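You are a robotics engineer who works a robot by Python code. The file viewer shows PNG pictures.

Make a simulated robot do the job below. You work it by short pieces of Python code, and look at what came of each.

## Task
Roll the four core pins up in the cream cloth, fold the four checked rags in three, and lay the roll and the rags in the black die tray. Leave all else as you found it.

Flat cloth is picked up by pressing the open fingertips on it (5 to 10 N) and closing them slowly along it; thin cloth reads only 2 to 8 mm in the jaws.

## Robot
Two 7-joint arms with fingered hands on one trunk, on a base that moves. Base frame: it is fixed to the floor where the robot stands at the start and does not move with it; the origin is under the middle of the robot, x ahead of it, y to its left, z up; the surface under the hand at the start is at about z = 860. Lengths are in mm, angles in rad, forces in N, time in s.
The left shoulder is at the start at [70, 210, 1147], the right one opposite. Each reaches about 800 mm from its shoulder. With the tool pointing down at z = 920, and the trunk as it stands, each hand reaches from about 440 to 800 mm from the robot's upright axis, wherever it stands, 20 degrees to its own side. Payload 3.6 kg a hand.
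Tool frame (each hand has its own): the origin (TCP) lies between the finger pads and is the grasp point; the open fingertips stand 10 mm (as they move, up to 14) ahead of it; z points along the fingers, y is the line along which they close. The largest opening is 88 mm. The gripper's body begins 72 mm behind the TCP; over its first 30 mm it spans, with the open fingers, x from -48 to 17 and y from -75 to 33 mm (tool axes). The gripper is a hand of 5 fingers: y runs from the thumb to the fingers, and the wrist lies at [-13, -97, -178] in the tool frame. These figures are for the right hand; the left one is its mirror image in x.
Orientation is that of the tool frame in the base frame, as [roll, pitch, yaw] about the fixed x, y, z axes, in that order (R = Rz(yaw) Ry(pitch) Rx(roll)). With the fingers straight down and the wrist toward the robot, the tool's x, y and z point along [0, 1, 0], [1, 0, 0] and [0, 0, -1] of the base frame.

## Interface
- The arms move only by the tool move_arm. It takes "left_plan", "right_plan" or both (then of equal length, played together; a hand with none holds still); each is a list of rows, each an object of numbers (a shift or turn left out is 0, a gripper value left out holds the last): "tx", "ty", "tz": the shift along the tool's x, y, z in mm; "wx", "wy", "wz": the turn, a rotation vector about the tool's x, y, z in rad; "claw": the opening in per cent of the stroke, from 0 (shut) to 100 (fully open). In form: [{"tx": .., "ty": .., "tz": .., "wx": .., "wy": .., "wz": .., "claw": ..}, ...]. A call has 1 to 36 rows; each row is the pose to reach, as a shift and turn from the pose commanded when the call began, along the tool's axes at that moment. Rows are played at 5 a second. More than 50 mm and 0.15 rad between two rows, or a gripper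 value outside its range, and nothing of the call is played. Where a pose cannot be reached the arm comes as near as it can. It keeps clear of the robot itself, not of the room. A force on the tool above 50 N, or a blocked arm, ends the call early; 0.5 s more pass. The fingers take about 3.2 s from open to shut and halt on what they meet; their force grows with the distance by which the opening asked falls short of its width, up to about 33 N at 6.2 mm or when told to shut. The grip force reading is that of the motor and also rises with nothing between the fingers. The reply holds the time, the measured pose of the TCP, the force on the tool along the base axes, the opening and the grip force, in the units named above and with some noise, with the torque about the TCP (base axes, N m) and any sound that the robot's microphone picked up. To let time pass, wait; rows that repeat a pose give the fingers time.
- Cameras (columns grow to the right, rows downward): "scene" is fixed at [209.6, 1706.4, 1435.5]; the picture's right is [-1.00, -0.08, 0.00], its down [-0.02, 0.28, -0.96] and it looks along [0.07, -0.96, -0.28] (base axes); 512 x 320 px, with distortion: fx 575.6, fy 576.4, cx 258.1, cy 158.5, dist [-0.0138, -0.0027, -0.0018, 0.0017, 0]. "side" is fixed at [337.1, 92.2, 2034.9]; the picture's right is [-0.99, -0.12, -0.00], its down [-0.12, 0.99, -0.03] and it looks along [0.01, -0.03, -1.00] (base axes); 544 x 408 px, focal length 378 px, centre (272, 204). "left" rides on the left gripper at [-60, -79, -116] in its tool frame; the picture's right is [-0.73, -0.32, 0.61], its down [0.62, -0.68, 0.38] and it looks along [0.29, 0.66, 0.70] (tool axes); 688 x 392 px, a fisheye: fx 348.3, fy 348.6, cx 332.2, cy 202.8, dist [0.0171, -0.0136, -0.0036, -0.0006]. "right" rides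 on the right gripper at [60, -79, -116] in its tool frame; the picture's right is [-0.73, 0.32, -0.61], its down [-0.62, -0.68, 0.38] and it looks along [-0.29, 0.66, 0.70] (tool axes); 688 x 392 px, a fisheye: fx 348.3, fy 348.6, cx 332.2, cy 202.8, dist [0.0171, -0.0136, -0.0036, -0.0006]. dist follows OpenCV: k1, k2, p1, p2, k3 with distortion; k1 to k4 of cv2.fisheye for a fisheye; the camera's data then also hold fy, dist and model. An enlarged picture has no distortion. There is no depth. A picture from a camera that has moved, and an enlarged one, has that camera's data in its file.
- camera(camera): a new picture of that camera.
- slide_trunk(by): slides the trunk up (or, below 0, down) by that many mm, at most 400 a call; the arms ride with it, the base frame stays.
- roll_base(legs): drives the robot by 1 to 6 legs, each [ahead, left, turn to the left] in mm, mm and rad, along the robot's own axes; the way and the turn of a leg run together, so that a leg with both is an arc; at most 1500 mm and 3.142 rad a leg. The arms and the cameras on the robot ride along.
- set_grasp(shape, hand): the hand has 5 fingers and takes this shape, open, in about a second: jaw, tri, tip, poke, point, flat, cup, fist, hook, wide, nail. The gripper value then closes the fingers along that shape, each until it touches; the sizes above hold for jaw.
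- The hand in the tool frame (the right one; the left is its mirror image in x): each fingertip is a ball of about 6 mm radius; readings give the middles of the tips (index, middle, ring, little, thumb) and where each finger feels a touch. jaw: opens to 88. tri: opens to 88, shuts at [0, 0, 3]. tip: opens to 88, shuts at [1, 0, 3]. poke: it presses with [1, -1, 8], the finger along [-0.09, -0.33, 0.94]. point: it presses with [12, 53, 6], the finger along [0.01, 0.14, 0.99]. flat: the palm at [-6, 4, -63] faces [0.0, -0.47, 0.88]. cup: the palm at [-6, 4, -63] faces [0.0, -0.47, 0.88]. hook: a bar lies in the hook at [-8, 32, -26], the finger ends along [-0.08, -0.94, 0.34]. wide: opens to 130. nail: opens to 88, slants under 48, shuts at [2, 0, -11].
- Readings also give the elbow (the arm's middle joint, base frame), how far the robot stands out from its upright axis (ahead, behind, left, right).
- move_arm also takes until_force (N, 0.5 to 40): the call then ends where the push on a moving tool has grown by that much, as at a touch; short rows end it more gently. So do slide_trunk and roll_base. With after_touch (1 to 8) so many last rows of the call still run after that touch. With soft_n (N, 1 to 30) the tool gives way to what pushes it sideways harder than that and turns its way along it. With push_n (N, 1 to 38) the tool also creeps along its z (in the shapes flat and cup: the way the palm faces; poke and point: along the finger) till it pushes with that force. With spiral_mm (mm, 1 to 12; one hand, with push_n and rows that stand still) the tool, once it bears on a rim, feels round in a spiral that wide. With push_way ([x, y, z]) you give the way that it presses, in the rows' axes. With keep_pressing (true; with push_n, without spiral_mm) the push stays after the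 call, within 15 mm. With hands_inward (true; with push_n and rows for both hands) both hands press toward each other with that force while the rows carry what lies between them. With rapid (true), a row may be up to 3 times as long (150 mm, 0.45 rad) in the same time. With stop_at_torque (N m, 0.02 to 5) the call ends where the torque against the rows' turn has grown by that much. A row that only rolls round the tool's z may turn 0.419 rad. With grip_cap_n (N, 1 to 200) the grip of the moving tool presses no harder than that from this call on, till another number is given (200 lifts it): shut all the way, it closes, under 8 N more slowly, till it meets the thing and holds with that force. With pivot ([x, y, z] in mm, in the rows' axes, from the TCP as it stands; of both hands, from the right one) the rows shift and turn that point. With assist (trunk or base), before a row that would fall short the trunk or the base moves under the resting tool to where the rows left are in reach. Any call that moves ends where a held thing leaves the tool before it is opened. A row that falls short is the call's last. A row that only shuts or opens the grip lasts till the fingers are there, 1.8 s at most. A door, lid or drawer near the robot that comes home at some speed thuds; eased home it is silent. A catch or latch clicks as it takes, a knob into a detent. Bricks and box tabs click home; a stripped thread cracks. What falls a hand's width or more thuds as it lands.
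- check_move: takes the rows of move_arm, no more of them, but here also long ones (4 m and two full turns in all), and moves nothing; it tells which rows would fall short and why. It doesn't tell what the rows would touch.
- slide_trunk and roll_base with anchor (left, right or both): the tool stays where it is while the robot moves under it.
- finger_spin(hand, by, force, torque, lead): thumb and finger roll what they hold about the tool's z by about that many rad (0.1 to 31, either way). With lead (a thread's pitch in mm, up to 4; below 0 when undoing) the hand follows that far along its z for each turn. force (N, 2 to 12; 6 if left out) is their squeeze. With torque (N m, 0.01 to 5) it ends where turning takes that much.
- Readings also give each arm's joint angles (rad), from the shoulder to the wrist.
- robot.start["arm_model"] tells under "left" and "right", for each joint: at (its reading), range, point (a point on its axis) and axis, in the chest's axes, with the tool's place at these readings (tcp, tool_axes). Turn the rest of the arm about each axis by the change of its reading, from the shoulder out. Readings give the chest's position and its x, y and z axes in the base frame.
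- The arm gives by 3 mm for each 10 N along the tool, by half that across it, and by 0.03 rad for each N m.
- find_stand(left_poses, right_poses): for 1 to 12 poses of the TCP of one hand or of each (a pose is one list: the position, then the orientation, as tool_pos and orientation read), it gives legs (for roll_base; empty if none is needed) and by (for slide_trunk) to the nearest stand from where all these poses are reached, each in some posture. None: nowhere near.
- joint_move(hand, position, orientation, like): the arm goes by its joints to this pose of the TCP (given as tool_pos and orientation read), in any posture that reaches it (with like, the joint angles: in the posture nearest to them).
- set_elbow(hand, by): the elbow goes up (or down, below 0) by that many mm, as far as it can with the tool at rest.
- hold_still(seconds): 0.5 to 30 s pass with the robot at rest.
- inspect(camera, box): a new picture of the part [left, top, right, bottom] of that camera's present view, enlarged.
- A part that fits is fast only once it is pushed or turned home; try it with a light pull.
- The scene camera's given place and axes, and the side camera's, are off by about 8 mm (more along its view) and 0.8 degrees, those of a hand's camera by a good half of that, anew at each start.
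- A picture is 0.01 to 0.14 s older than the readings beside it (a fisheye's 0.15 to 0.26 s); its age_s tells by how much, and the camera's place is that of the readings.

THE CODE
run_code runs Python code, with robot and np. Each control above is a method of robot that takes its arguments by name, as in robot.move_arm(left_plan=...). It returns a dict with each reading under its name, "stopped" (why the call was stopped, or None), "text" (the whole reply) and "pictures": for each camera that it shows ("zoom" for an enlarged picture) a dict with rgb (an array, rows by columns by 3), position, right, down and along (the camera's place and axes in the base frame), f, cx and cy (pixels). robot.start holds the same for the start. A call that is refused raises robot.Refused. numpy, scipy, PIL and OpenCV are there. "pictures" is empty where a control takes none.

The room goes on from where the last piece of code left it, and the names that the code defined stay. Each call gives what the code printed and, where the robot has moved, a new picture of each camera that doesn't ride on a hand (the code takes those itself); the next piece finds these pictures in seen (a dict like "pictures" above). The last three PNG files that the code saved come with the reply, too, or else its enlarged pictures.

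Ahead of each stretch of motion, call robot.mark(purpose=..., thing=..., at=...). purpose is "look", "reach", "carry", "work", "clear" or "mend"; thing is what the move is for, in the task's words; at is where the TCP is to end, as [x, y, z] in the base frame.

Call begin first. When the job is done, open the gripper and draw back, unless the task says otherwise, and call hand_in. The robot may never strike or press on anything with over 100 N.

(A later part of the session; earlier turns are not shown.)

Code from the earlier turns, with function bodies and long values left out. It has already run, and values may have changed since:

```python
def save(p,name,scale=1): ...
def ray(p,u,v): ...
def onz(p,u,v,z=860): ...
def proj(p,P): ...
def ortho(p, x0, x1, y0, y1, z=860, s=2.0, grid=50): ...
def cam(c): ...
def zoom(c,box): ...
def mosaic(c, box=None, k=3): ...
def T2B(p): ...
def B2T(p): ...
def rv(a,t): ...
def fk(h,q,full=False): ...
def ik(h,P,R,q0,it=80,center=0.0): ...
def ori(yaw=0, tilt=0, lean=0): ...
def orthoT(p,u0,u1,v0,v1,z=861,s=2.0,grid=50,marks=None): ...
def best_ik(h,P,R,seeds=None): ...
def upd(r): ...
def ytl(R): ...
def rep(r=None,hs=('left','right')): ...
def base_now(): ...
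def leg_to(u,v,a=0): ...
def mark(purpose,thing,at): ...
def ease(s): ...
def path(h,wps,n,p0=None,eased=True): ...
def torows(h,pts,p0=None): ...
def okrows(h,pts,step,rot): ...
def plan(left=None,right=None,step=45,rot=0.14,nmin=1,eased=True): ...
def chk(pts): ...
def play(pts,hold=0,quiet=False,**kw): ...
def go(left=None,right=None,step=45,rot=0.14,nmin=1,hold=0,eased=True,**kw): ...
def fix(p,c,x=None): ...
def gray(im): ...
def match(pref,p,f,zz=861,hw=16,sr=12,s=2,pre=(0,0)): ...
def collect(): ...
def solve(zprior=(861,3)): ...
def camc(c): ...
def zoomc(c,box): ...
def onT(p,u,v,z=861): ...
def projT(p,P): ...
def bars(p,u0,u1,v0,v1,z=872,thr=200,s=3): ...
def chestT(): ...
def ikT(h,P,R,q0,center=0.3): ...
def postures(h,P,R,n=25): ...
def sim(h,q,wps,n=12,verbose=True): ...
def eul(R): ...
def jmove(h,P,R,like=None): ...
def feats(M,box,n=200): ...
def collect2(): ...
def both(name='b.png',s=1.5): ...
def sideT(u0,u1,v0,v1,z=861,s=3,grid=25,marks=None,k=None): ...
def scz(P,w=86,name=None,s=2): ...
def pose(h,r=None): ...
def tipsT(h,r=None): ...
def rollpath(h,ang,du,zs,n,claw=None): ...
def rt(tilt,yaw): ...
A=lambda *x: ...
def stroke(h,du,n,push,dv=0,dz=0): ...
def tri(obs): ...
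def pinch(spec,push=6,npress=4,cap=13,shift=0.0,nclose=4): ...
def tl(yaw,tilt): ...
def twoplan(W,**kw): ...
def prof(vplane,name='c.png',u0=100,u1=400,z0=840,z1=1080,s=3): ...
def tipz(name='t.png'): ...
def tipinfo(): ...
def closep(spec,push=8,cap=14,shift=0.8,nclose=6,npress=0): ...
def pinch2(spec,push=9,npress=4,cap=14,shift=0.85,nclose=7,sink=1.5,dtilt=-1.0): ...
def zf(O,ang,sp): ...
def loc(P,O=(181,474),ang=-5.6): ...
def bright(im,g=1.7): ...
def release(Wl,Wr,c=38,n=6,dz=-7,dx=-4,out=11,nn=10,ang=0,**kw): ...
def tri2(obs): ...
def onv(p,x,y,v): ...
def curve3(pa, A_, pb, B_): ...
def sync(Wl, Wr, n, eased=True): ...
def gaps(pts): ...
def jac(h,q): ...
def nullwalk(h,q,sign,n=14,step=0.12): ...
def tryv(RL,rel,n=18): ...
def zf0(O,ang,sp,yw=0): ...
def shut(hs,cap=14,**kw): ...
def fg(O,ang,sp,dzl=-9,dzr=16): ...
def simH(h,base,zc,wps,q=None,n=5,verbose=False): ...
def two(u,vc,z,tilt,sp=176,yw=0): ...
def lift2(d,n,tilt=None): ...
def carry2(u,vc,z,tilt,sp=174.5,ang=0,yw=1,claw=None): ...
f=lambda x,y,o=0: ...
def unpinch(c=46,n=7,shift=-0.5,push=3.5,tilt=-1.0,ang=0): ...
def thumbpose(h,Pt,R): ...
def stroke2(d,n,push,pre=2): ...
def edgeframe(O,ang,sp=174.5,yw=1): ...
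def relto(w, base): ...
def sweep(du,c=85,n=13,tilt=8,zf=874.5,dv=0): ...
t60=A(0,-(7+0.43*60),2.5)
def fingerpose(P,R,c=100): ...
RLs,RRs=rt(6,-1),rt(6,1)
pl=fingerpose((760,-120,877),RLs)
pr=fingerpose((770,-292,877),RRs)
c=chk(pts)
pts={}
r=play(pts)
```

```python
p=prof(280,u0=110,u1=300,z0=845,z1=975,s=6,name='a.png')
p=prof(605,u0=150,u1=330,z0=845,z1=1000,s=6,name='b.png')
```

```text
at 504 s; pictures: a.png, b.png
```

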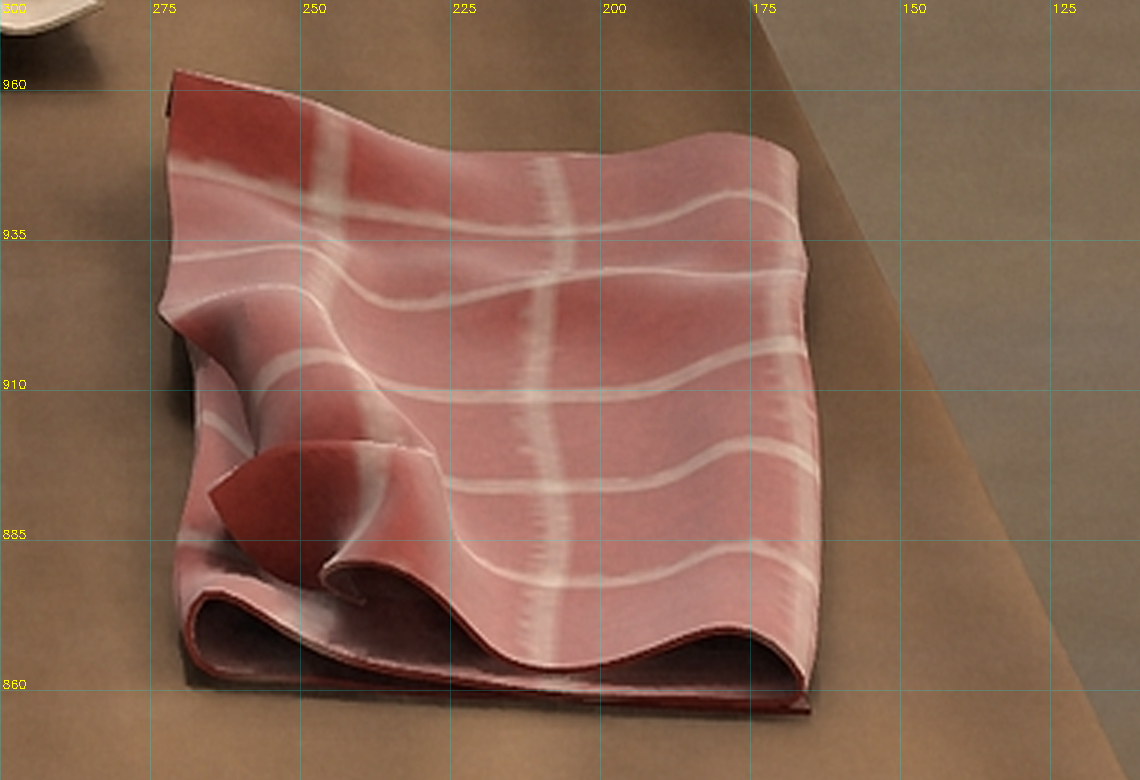

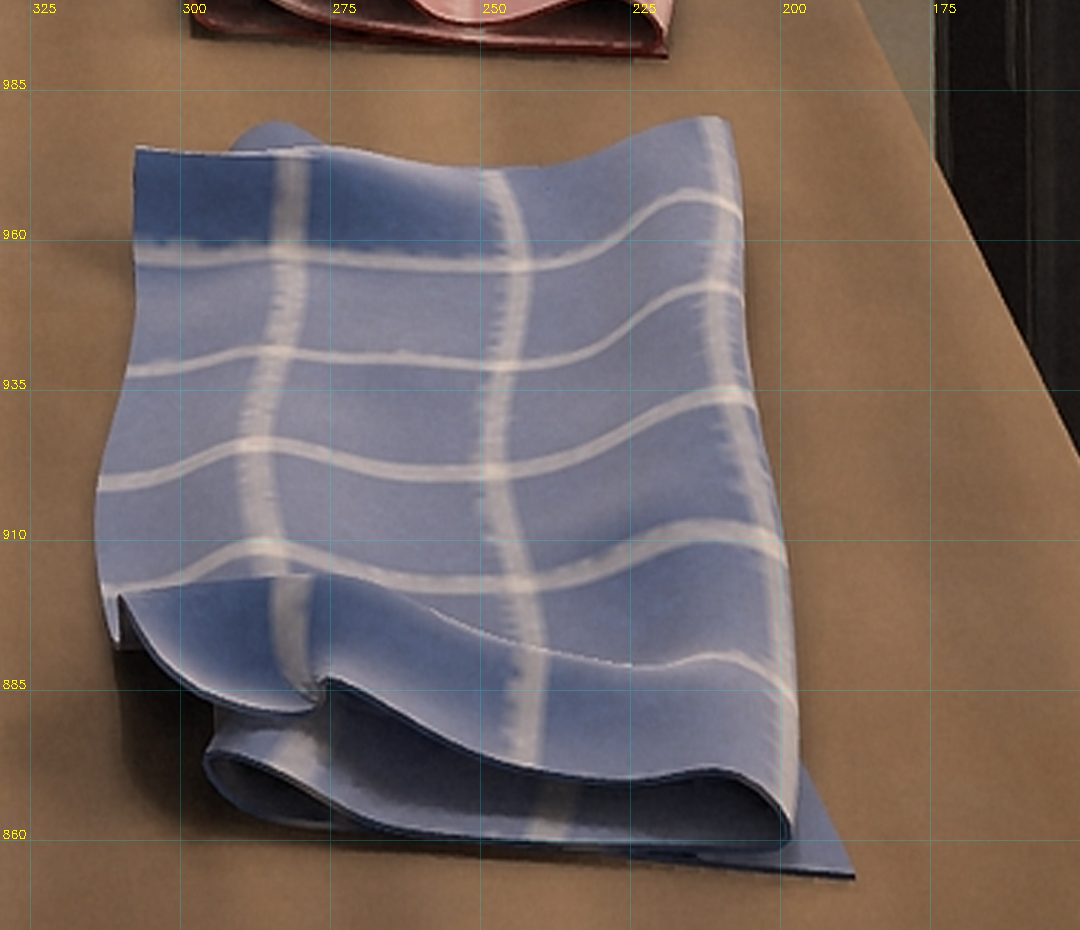

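```python
Rd=edgeframe((256,140),-5.0,sp=166)
base=(-295,125,0)
w=relto(Rd(-41,960,-5,claw=50),base)
pts=plan(left=[w[0]],right=[w[1]],nmin=6); print(len(pts['left']),gaps(pts)); c=chk(pts); assert 'every row' in c['text']
mark('reach','red checked rag',Rd(-41,873,-1)[1][0])
r=play(pts,quiet=True); print(r['stopped'])
r=upd(robot.roll_base(legs=[leg_to(*base)])); print(r['stopped'],base_now())
assert r['stopped'] is None
W=[Rd(-41,925,-2,50)]
pts=sync([w[0] for w in W],[w[1] for w in W],3); c=chk(pts); assert 'every row' in c['text']
r=play(pts)
zl,zr=both()
z1=zoomc('left',[200,180,440,392]); z2=zoomc('right',[0,20,200,220]); save(bright(np.hstack([z1['rgb'],z2['rgb']]),1.3),'t.png',1.1)
```

```text
6 [172. 171. 169. 168. 167. 166.]
check: every row is in reach
left fingertips at the last pose, as now bent (base frame): [[619.0, -57.0, 961.0], [620.0, -43.0, 961.0], [620.0, -29.0, 964.0], [616.0, -17.0, 976.0], [535.0, -52.0, 953.0]]
right fingertips at the last pose, as now bent (base frame): [[621.0, -211.0, 960.0], [624.0, -225.0, 961.0], [625.0, -239.0, 964.0], [625.0, -252.0, 978.0], [543.0, -220.0, 953.0]]
None
None (np.float64(-295.9315902366688), np.float64(122.68045443344397), np.float64(0.008335253254075678))
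check: every row is in reach
left fingertips at the last pose, as now bent (base frame): [[222.0, 246.0, 923.0], [222.0, 260.0, 923.0], [223.0, 274.0, 926.0], [223.0, 286.0, 936.0], [165.0, 250.0, 922.0]]
right fingertips at the last pose, as now bent (base frame): [[227.0, 91.0, 923.0], [228.0, 77.0, 923.0], [228.0, 63.0, 926.0], [230.0, 51.0, 936.0], [170.0, 84.0, 921.0]]
t 510.8 stopped: None
  left [222.  226.2 924.9] ytl [-6.2 -2.  -0.1] F [ 0.1 -0.4  0. ] w 43.9 gf 0.2 q [1.32, 0.73, -1.62, 2.0, 0.64, -1.23, 1.33]
  right [207.3  61.1 925.1] ytl [-3.9 -2.  -0.1] F [ 0.2 -0.1  0.7] w 43.5 gf 0.0 q [1.75, 0.46, -2.13, 2.0, 0.78, -1.21, 1.91]
  | left joints allow a turn about the tool's z of: [2.443, -1.92] | right joints allow a turn about the tool's z of: [1.745, -1.047] | stops so far: 1
at 511 s; pictures: scene, side, b.png, t.png
```

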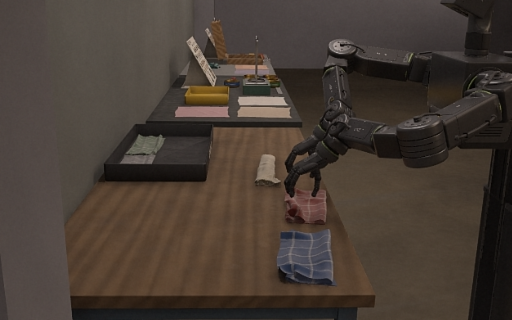

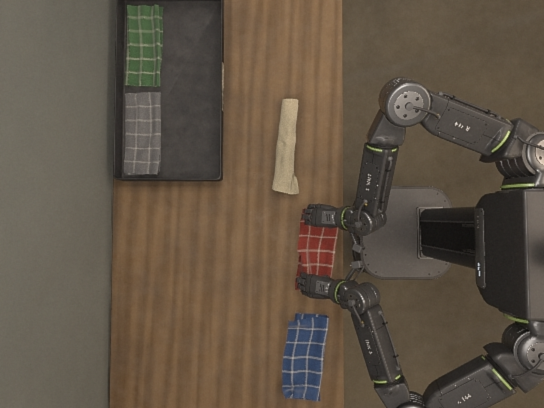

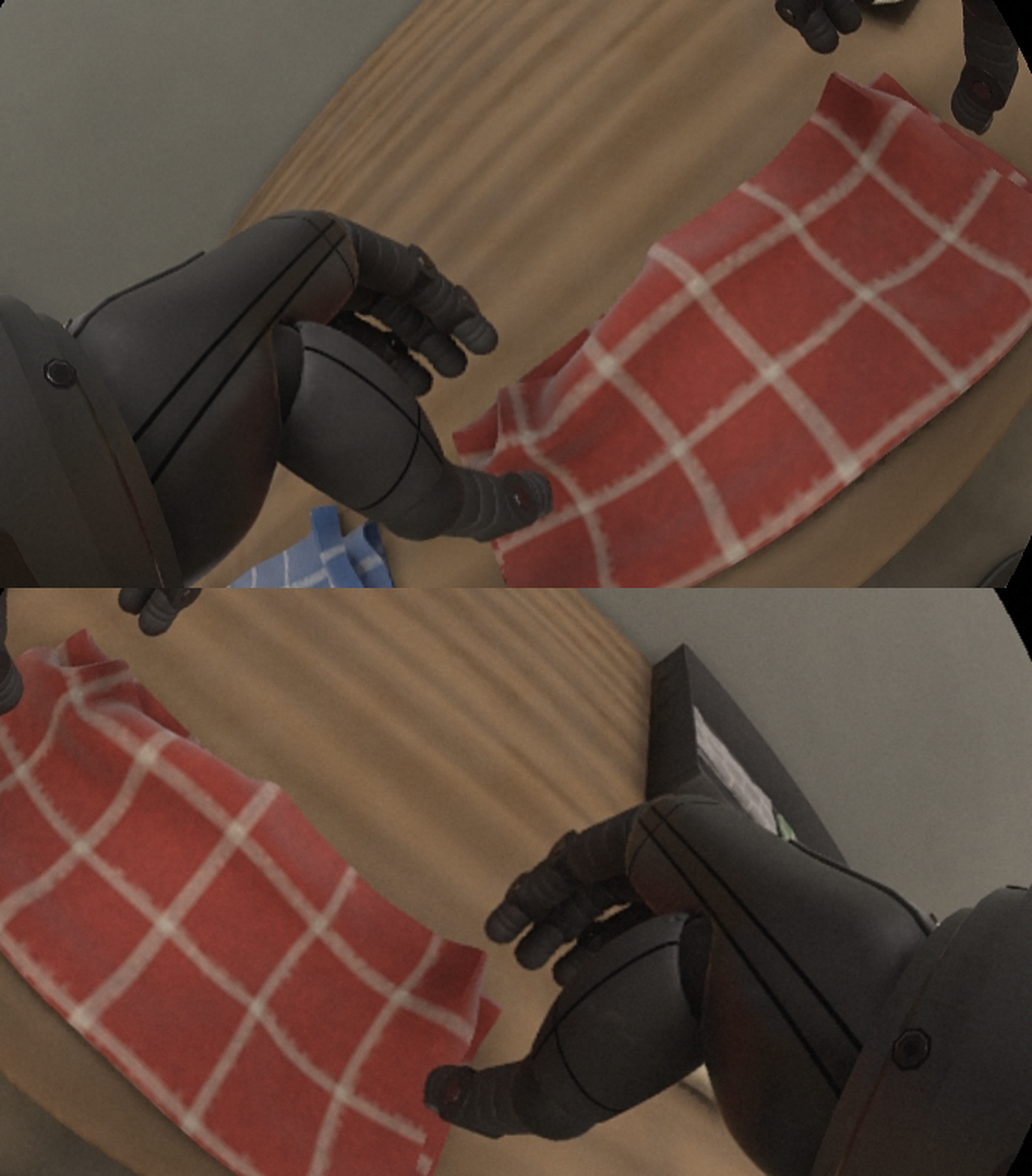

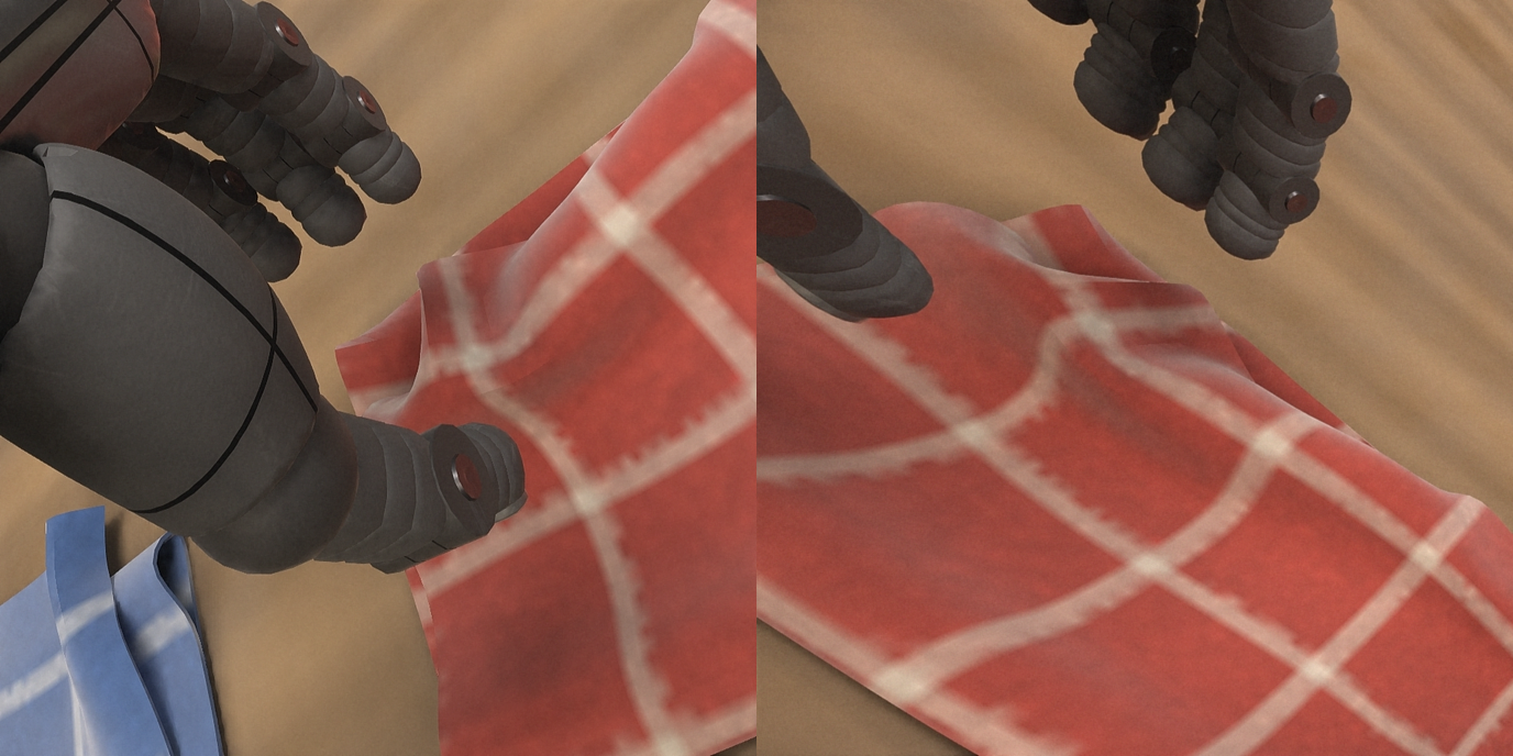

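```python
W=[Rd(-41,895,-1,50,xl=-2),Rd(-41,873,-1,50,xl=-4)]
pts=sync([w[0] for w in W],[w[1] for w in W],5); c=chk(pts); assert 'every row' in c['text']
r=play(pts)
zl,zr=tipz()
p=prof(280,u0=130,u1=300,z0=845,z1=960,s=6)
```

```text
check: every row is in reach
left fingertips at the last pose, as now bent (base frame): [[219.0, 246.0, 871.0], [219.0, 260.0, 871.0], [219.0, 274.0, 874.0], [220.0, 286.0, 884.0], [162.0, 250.0, 871.0]]
right fingertips at the last pose, as now bent (base frame): [[228.0, 91.0, 870.0], [228.0, 77.0, 870.0], [229.0, 63.0, 873.0], [231.0, 51.0, 883.0], [171.0, 84.0, 869.0]]
t 512.3 stopped: None
  left [218.1 227.1 873.8] ytl [-5.9 -1.1  0.1] F [-0.1 -0.3  1.4] w 43.9 gf 0.1 q [1.25, 0.7, -1.68, 1.94, 0.56, -1.17, 1.38]
  right [208.2  60.8 873.5] ytl [-3.9 -1.1 -0.1] F [-0.  -0.1  1. ] w 43.5 gf 0.0 q [1.66, 0.42, -2.18, 1.93, 0.69, -1.15, 1.96]
  | left joints allow a turn about the tool's z of: [0.873, -1.92] | right joints allow a turn about the tool's z of: [1.745, -1.047] | stops so far: 1
at 512 s; pictures: scene, side, t.png, c.png
```

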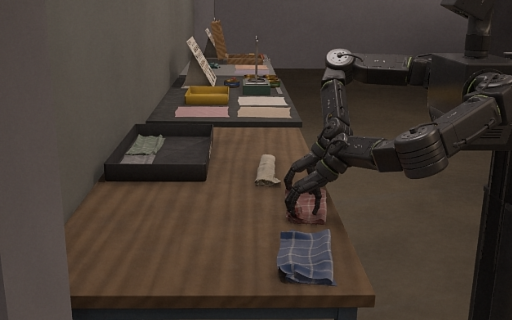

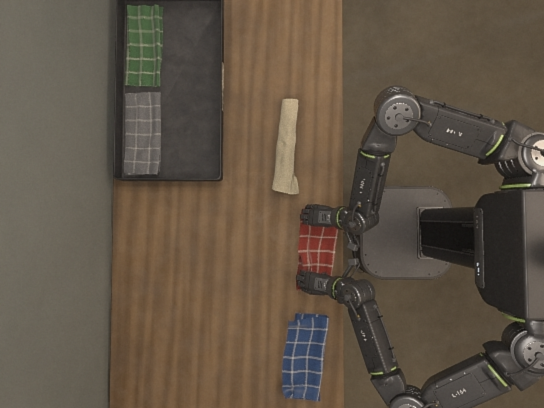

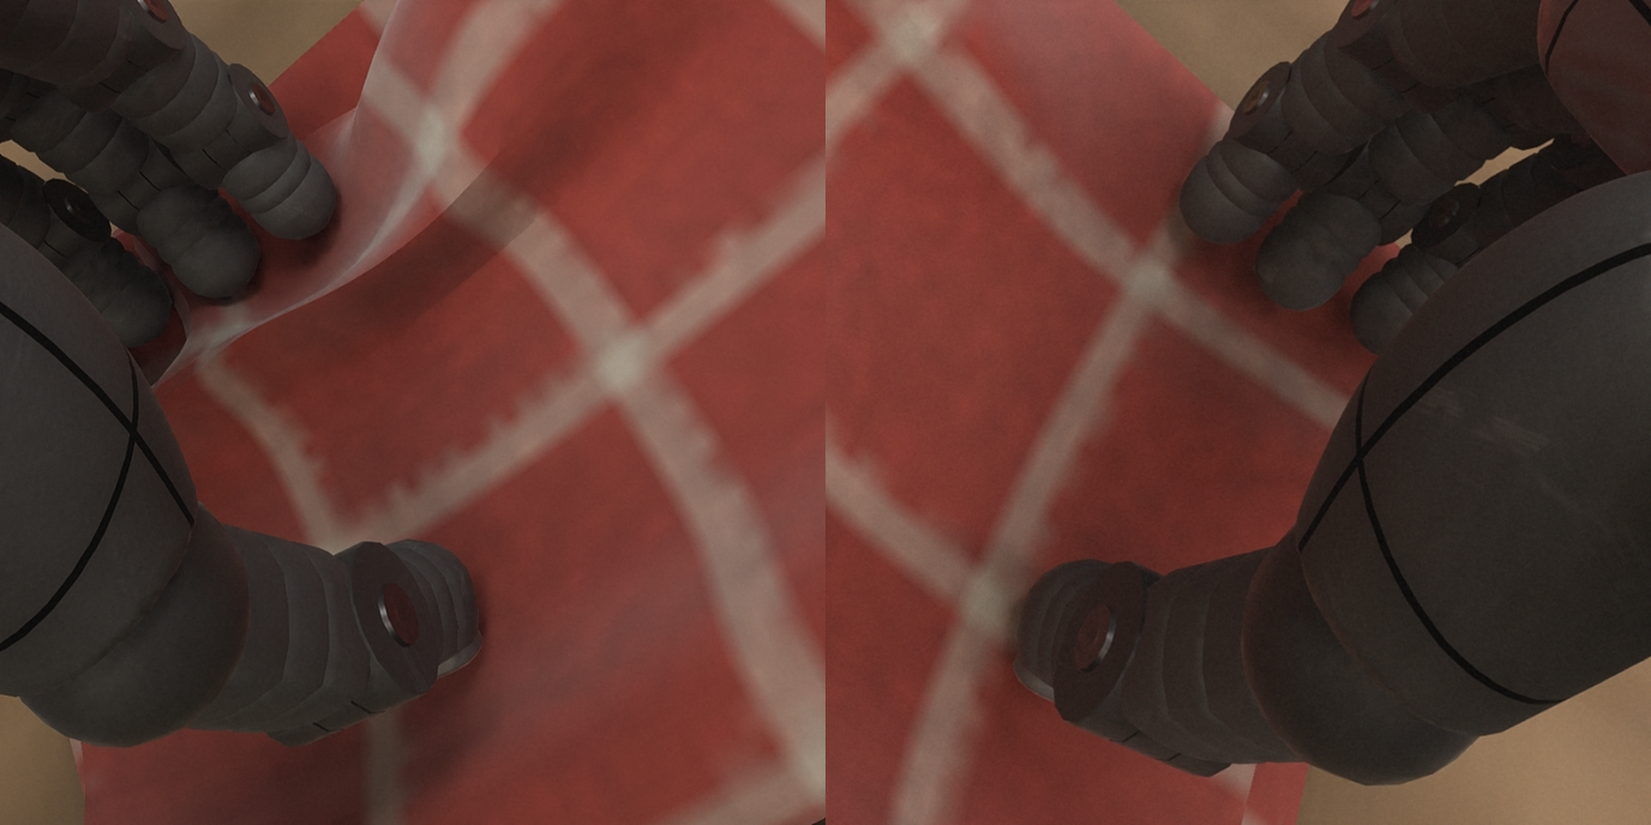

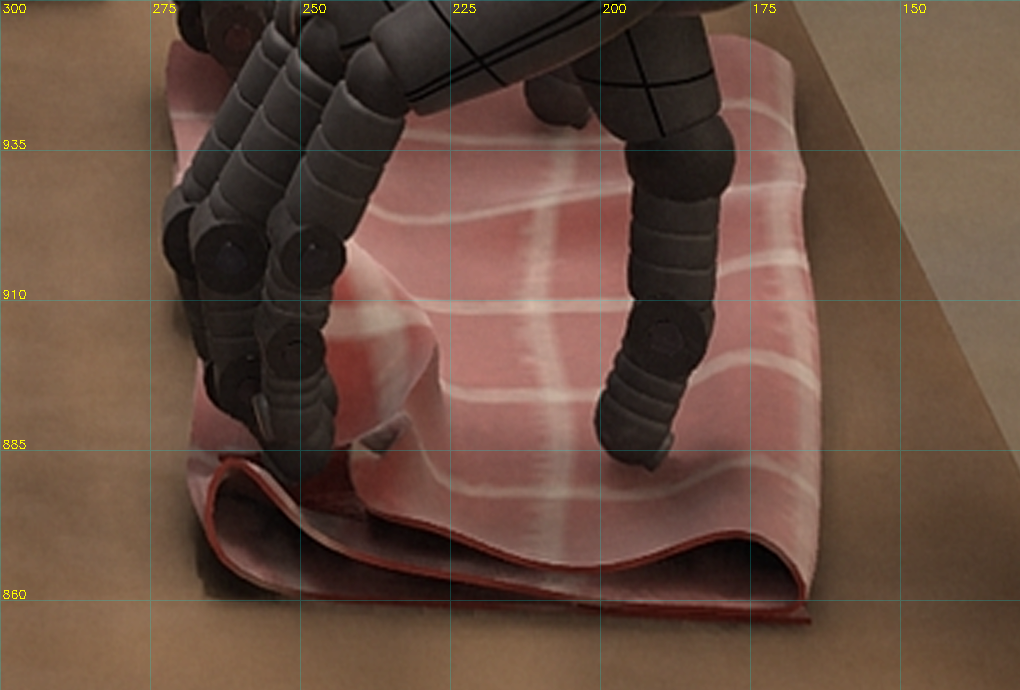

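```python
w=Rd(-41,872,-1,xl=-4)
mark('reach','red checked rag',Rd(-22,869,-2)[1][0])
r=pinch2({'left':w[0][:2],'right':w[1][:2]},push=9,npress=3,cap=14,shift=0.85,nclose=8,sink=1.5,dtilt=-1)
p=prof(280,u0=130,u1=300,z0=845,z1=960,s=6)
zl,zr=both()
```

```text
t 515.4 stopped: None
  left [236.5 223.9 867.4] ytl [-5.9 -2.1  0. ] F [-3.1 -0.9  9. ] w 12.8 gf 13.8 q [1.24, 0.67, -1.67, 1.85, 0.55, -1.13, 1.35]
  right [226.   60.4 866.9] ytl [-4.3 -2.   0.1] F [-1.8  1.8  8.5] w 14.1 gf 13.8 q [1.64, 0.41, -2.17, 1.85, 0.69, -1.11, 1.93]
  | left_mean force: [-3.25, -1.24, 9.9] | right_mean force: [-2.26, 1.72, 9.06] | left joints allow a turn about the tool's z of: [0.873, -1.92] | right joints allow a turn about the tool's z of: [1.745, -1.047] | stops so far: 1
at 516 s; pictures: scene, side, c.png, b.png
```

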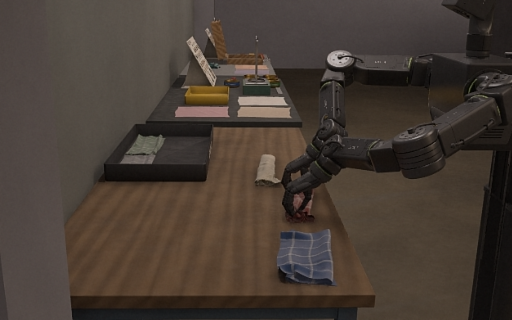

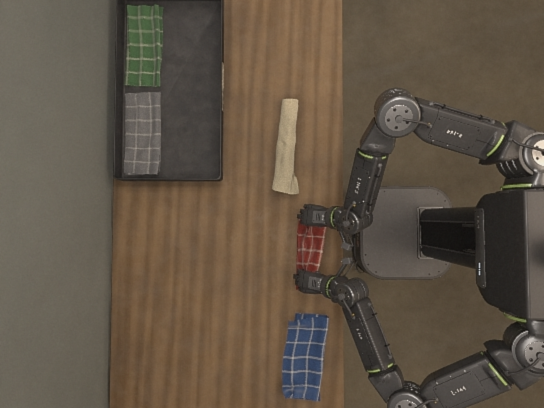

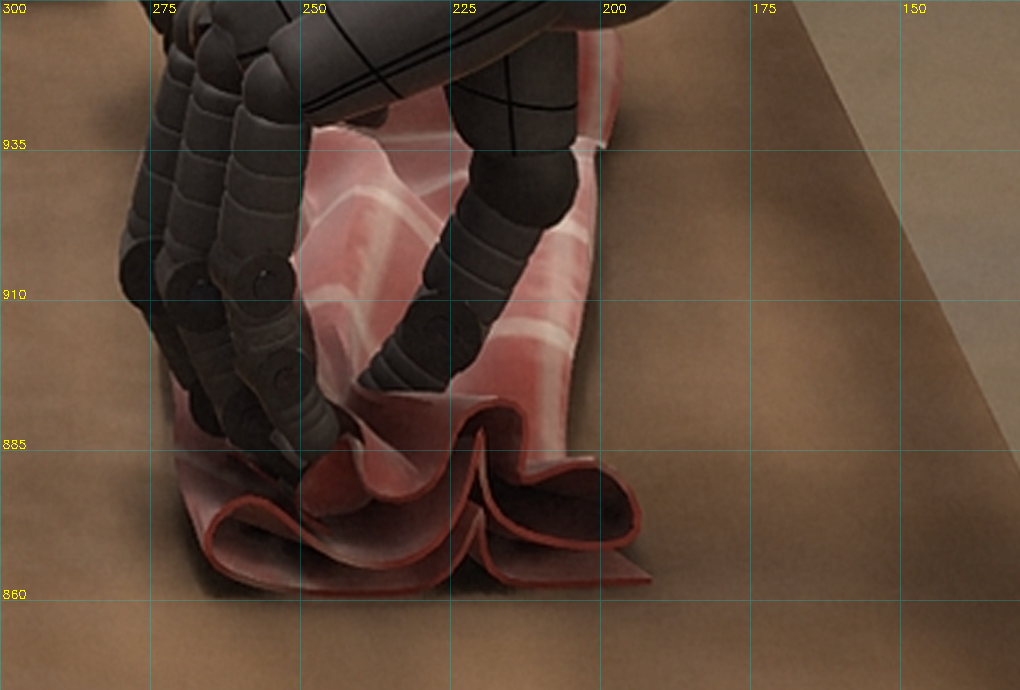

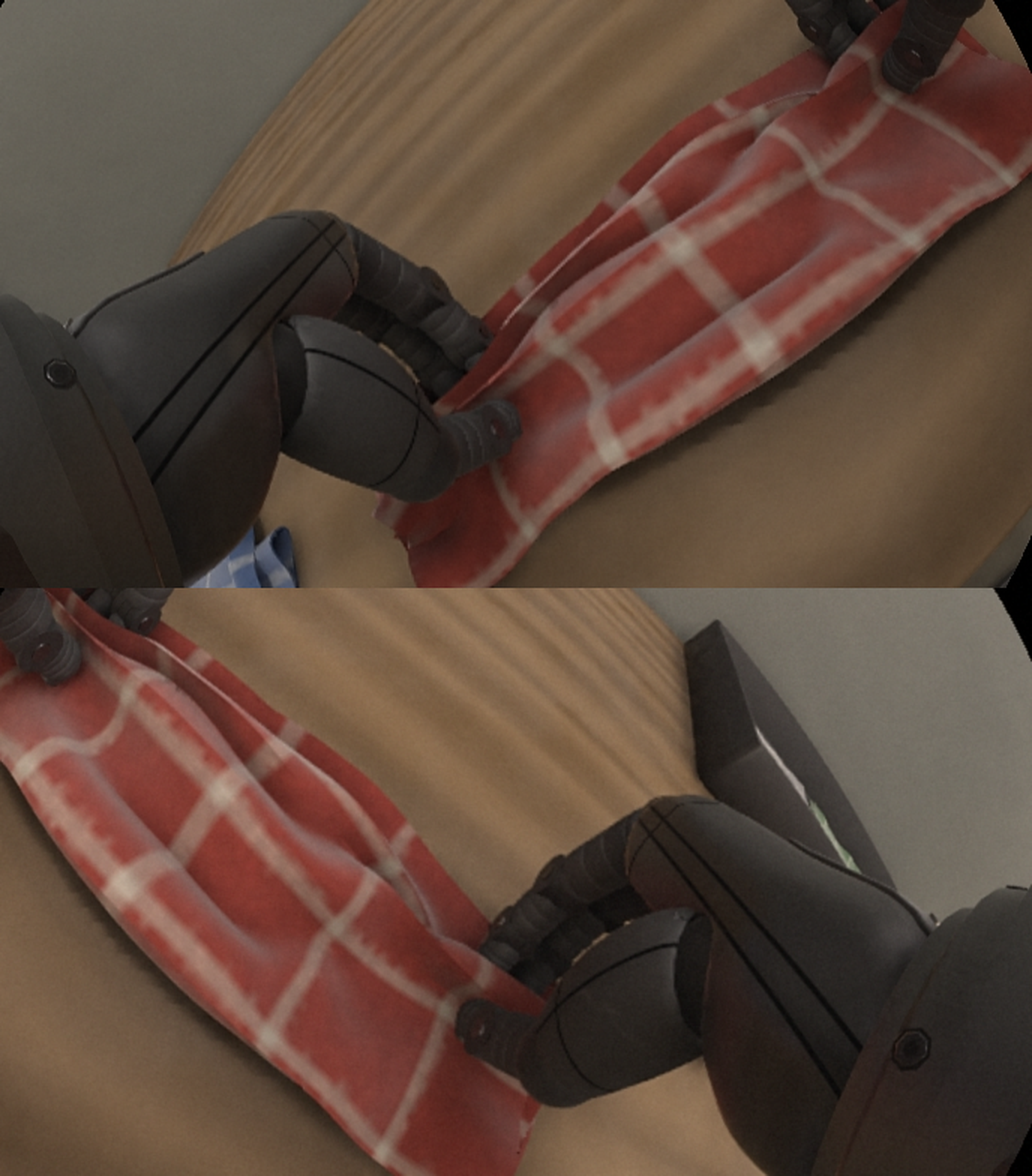

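```python
pts=lift2((-4,0,42),5)
mark('carry','red checked rag',pts['right'][-1][0])
r=play(pts,hold=0)
p=prof(280,u0=150,u1=310,z0=845,z1=970,s=6)
zl,zr=both()
```

```text
t 517.1 stopped: None
  left [233.5 224.9 908.2] ytl [-5.9 -1.9  0. ] F [-0.5 -0.5 -0.5] w 8.1 gf 13.2 q [1.3, 0.7, -1.62, 1.94, 0.63, -1.2, 1.32]
  right [222.9  60.  908.7] ytl [-4.3 -1.8  0.1] F [0.6 0.6 0.4] w 7.5 gf 13.9 q [1.73, 0.45, -2.14, 1.93, 0.77, -1.16, 1.9]
  | left joints allow a turn about the tool's z of: [2.443, -1.92] | right joints allow a turn about the tool's z of: [1.571, -1.047] | stops so far: 1
at 519 s; pictures: scene, side, c.png, b.png
```

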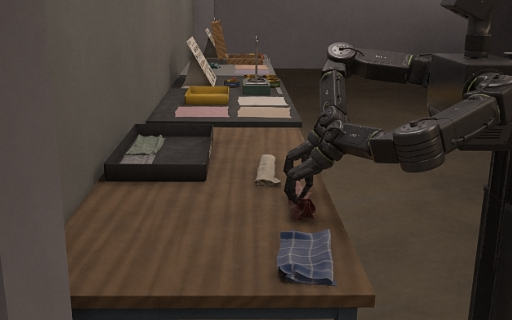

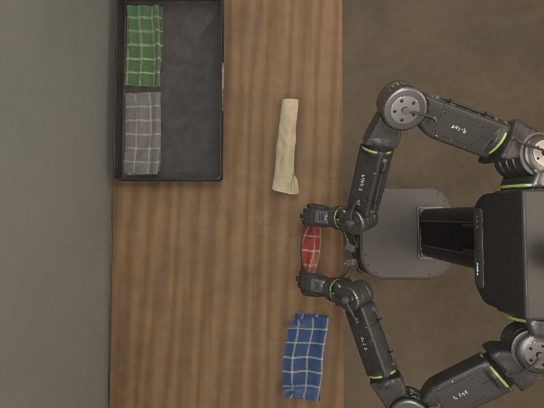

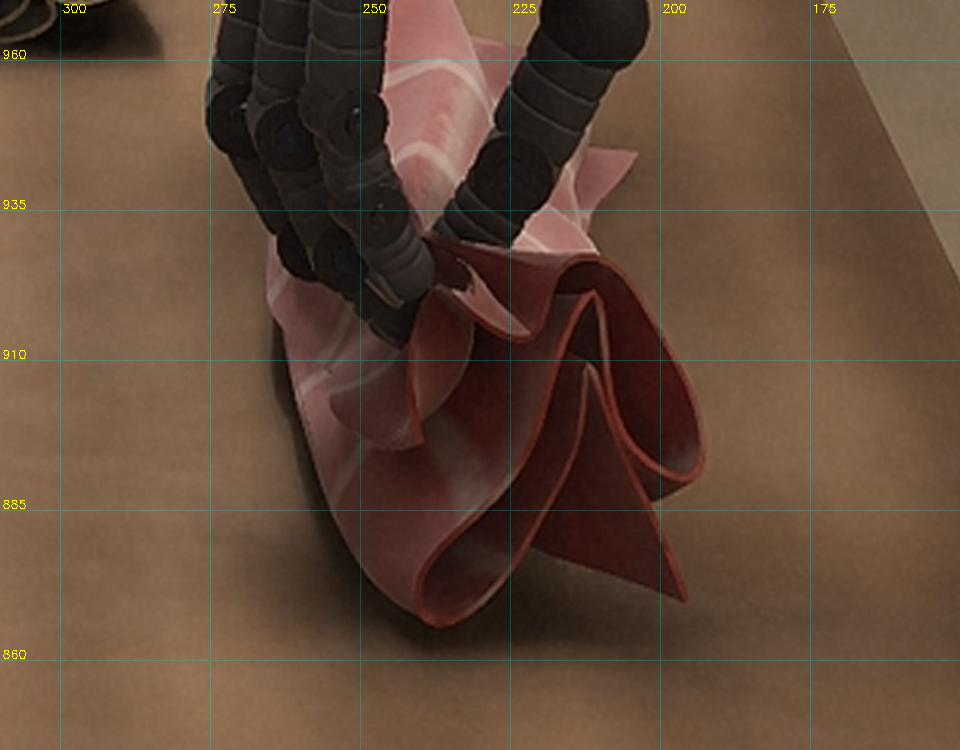

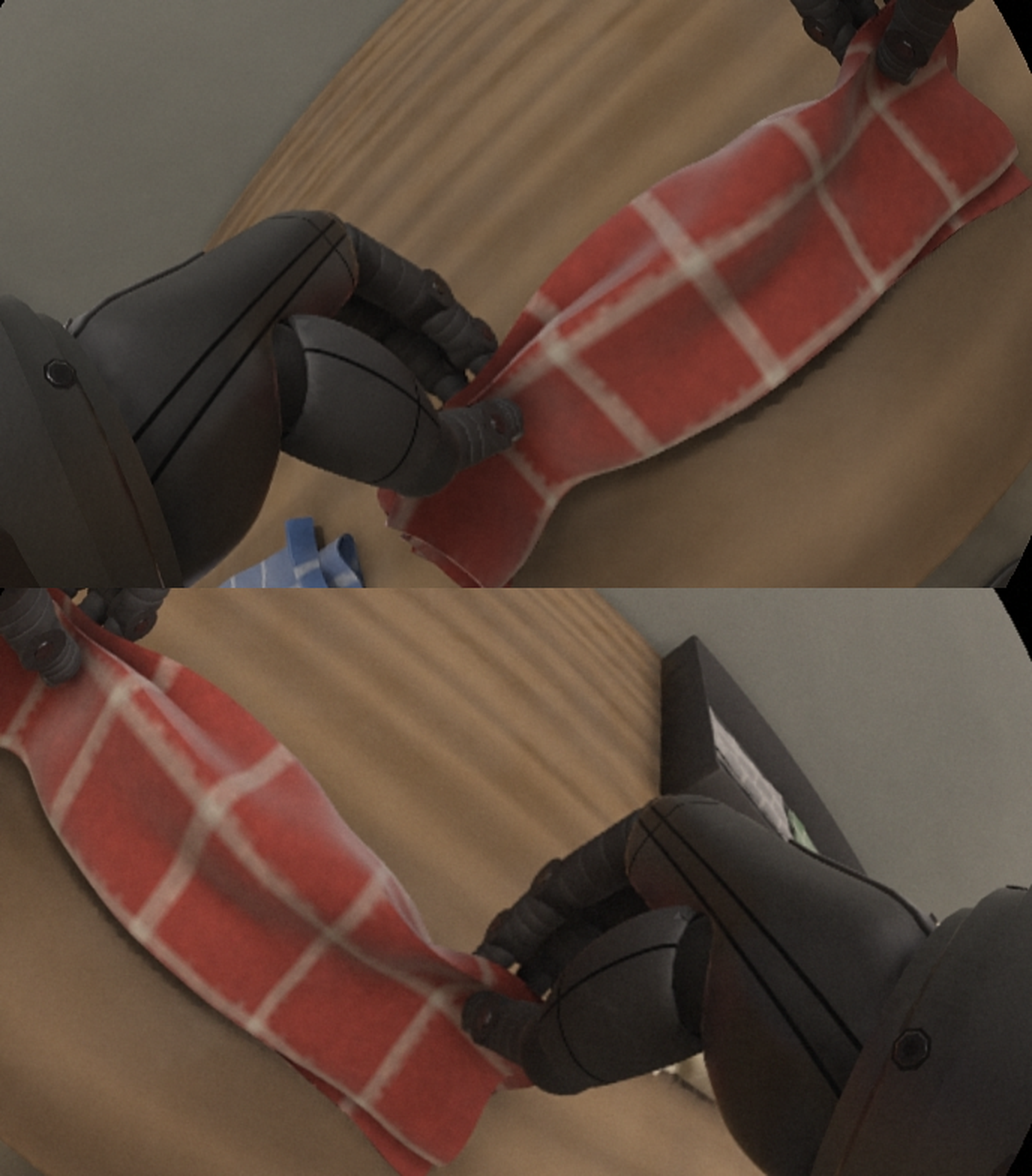

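```python
SP=165.2
W=[carry2(230,142,955,-6,sp=SP,ang=-3,yw=1),carry2(250,130,1012,-17,sp=SP,ang=0)]
pts=sync([w[0] for w in W],[w[1] for w in W],6); print(gaps(pts)); c=chk(pts); assert 'every row' in c['text']
mark('carry','red checked rag',A(620,-570,880))
r=play(pts)
p=prof(265,u0=170,u1=330,z0=930,z1=1080,s=6)
zl,zr=both()
```

```text
[165. 165. 165. 165. 165. 165.]
check: every row is in reach
left fingertips at the last pose, as now bent (base frame): [[236.0, 235.0, 1013.0], [232.0, 250.0, 1012.0], [226.0, 263.0, 1013.0], [223.0, 276.0, 1024.0], [219.0, 237.0, 1010.0]]
right fingertips at the last pose, as now bent (base frame): [[252.0, 82.0, 1012.0], [252.0, 67.0, 1011.0], [251.0, 53.0, 1012.0], [250.0, 42.0, 1023.0], [239.0, 75.0, 1010.0]]
t 526.1 stopped: None
  left [ 250.2  212.  1012.1] ytl [ -1.2 -16.9   0.4] F [ 0.5 -0.4 -0.9] w 7.3 gf 13.6 q [1.6, 0.67, -1.76, 2.08, 0.55, -1.34, 1.59]
  right [ 249.4   46.8 1011.4] ytl [  0.9 -17.1  -0.3] F [ 0.3  0.1 -0.2] w 6.8 gf 14.3 q [1.92, 0.55, -2.12, 2.09, 0.62, -1.2, 1.87]
  | left joints allow a turn about the tool's z of: [1.047, -1.92] | right joints allow a turn about the tool's z of: [1.92, -1.047] | stops so far: 1
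at 526 s; pictures: scene, side, c.png, b.png
```

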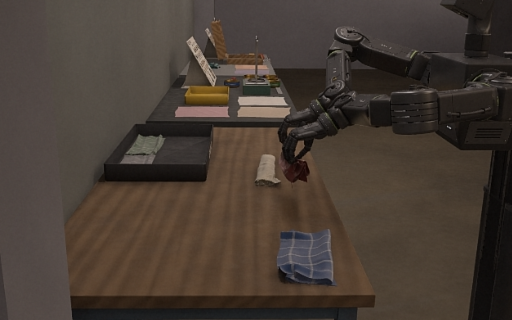

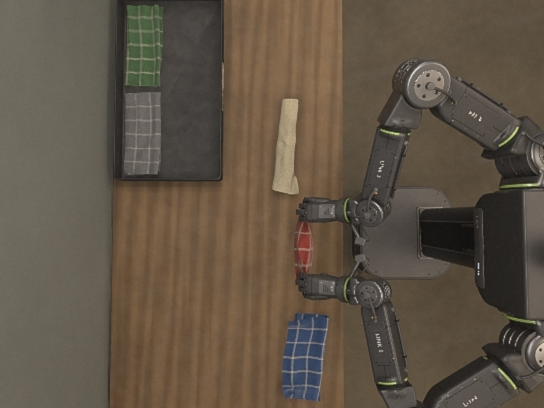

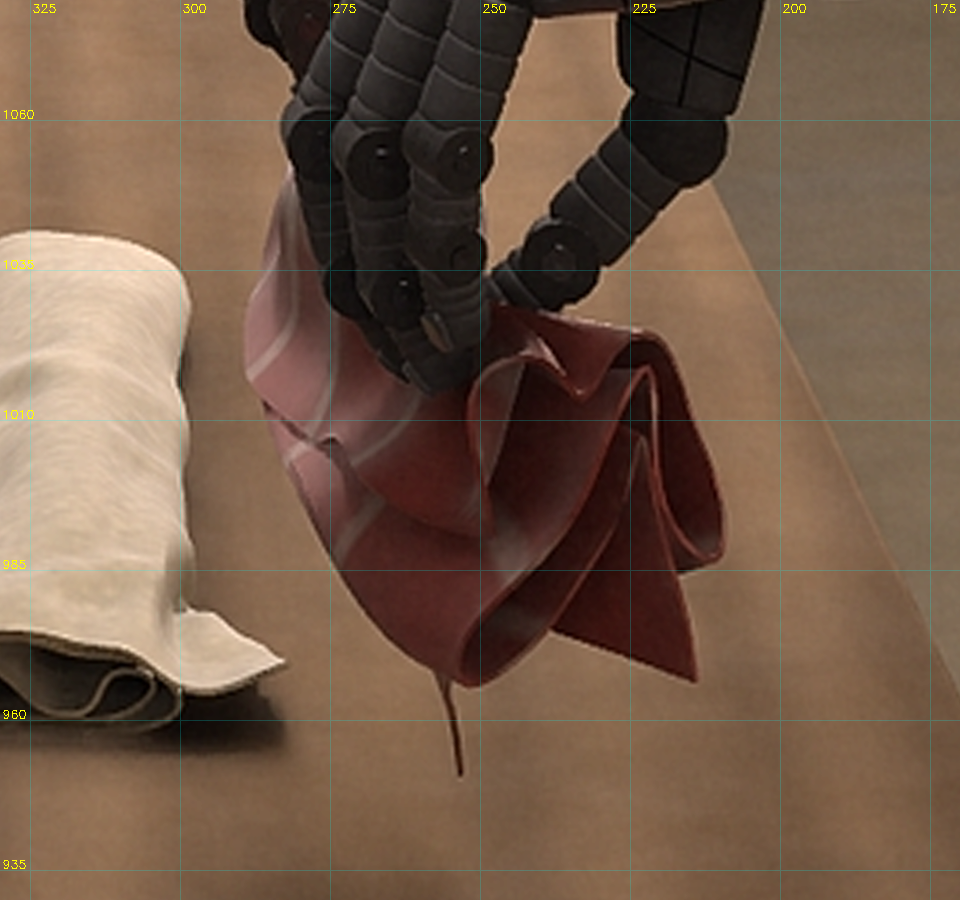

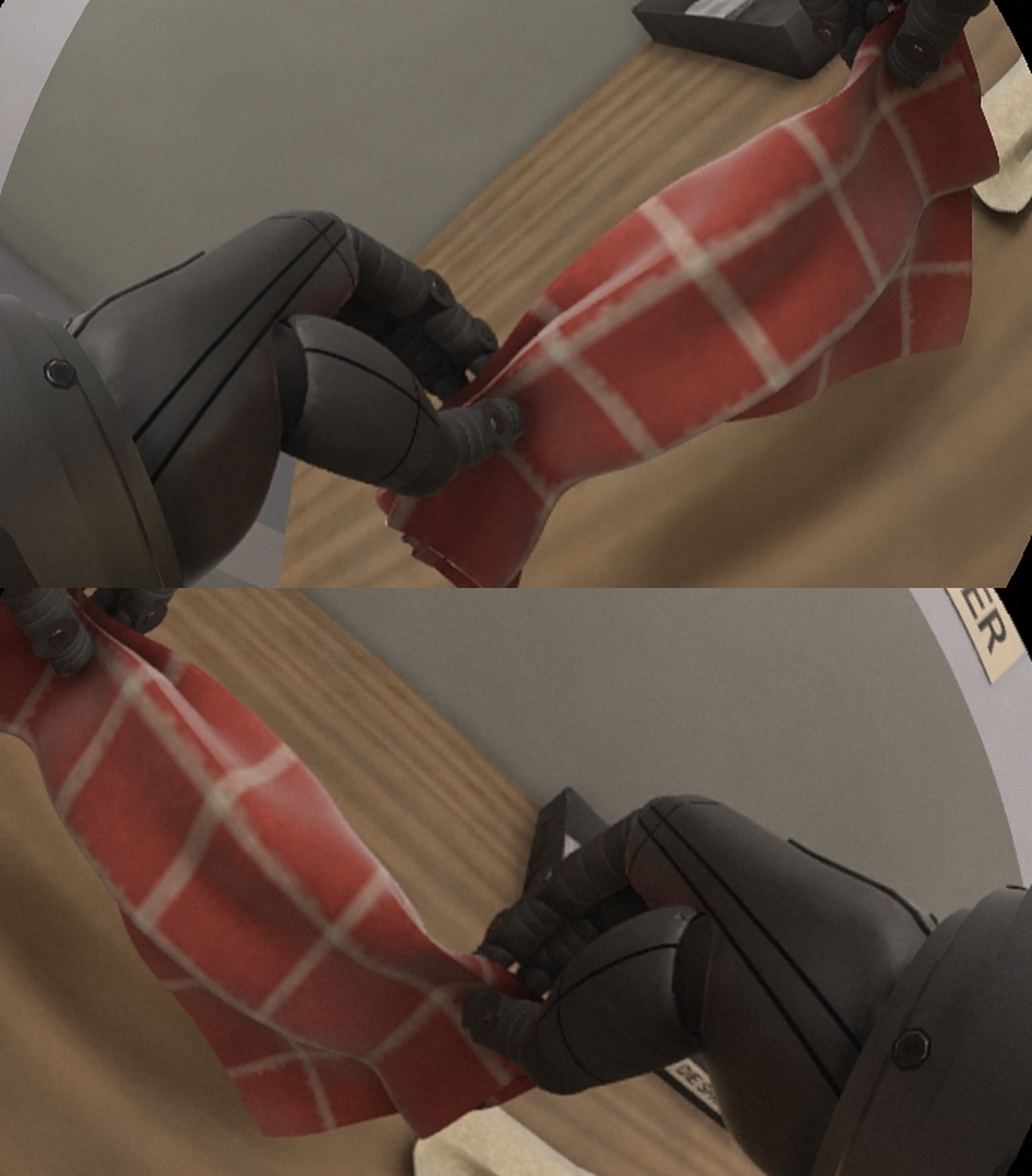

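```python
Pc=tri2([(zl,(965/1.5,343/1.5)),(zr,(265/1.5,547/1.5))])
print(projT(p,[[250,265,951]]))
Pc=tri2([(zl,(965/1.5,343/1.5)),(zr,(265/1.5,547/1.5)),(p,tuple(projT(p,[[253.3,265,950.8]])[0]))])
tri2([(zl,(908/1.5,353/1.5)),(zr,(228/1.5,487/1.5))])
tri2([(zl,(820/1.5,392/1.5)),(zr,(163/1.5,397/1.5))])
tri2([(zl,(997/1.5,172/1.5)),(zr,(420/1.5,550/1.5))])
tri2([(zl,(780/1.5,383/1.5)),(zr,(145/1.5,333/1.5))])
save(bright(sideT(180,330,-30,300,980,4,25),1.3),'o.png')
```

```text
[230.   59.1 883.5] [[0.5, 0.6], [0.4, -0.7]]
[[254.8 252.6]]
[231.9  57.9 879.8] [[-0.0, 0.6], [1.1, -0.7], [0.8, 0.4]]
[233.6  88.6 908. ] [[1.8, 1.9], [1.3, -2.4]]
[236.6 128.1 927.5] [[1.8, 2.0], [1.4, -2.3]]
[235.7  20.4 946.7] [[2.1, 2.0], [1.2, -2.6]]
[225.7 139.9 967.2] [[0.9, 1.1], [0.9, -1.2]]
at 526 s; pictures: o.png
```

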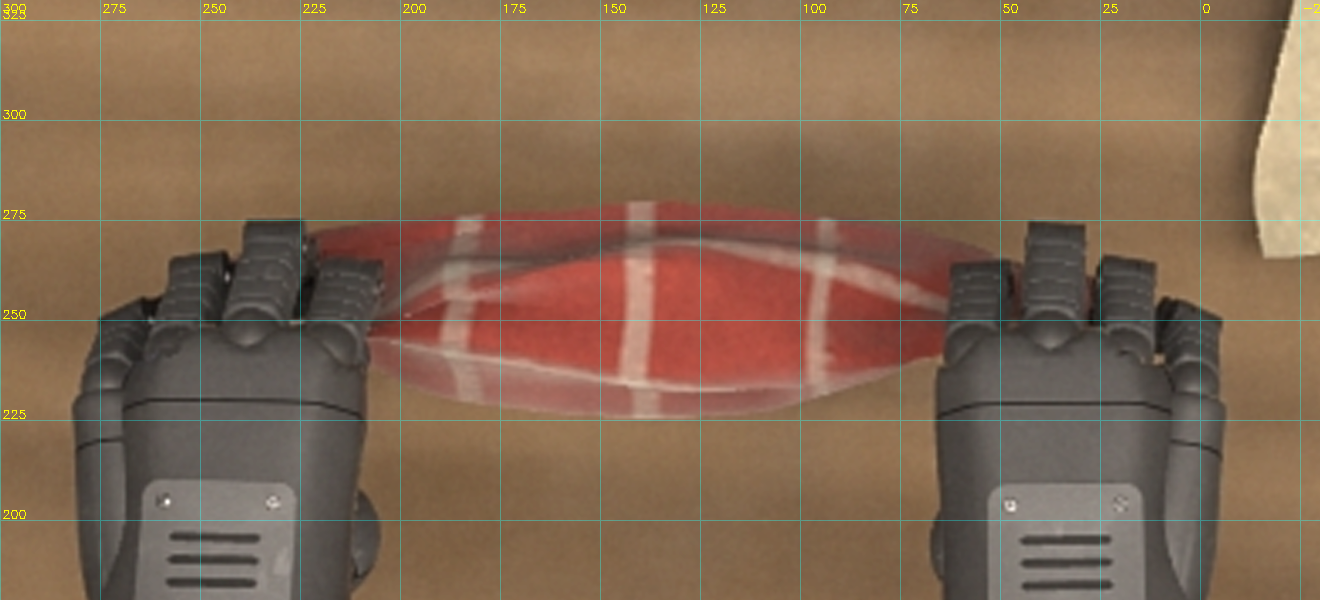

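```python
W=[carry2(255,112,1078,-17,sp=SP)]
pts=sync([w[0] for w in W],[w[1] for w in W],4); c=chk(pts); assert 'every row' in c['text']
r=play(pts,quiet=True); print(r['stopped'])
r=upd(robot.roll_base(legs=[leg_to(-20,-462,0)])); print(r['stopped'],base_now()); rep(r)
assert r['stopped'] is None
zl,zr=both()
p=prof(-360,u0=470,u1=680,z0=900,z1=1130,s=4)
```

```text
check: every row is in reach
left fingertips at the last pose, as now bent (base frame): [[242.0, 218.0, 1079.0], [239.0, 233.0, 1078.0], [234.0, 246.0, 1079.0], [229.0, 259.0, 1090.0], [227.0, 221.0, 1076.0]]
right fingertips at the last pose, as now bent (base frame): [[259.0, 66.0, 1078.0], [260.0, 51.0, 1078.0], [258.0, 36.0, 1079.0], [257.0, 25.0, 1090.0], [246.0, 59.0, 1077.0]]
None
None (np.float64(-25.469141126012058), np.float64(-465.60035744219874), np.float64(-0.003664746745924319))
t 532.0 stopped: None
  left [ 527.4 -397.7 1078.2] ytl [ -1.9 -17.    0.3] F [ 0.2 -0.9 -0.8] w 7.3 gf 14.0 q [1.94, 0.58, -1.92, 2.06, 0.8, -1.26, 1.66]
  right [ 525.8 -562.8 1078.7] ytl [  0.1 -17.1  -0.3] F [ 0.4 -0.2 -0.3] w 6.8 gf 14.2 q [2.07, 0.63, -2.08, 2.1, 0.81, -1.16, 1.72]
  | stops so far: 1
at 532 s; pictures: scene, side, b.png, c.png
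```

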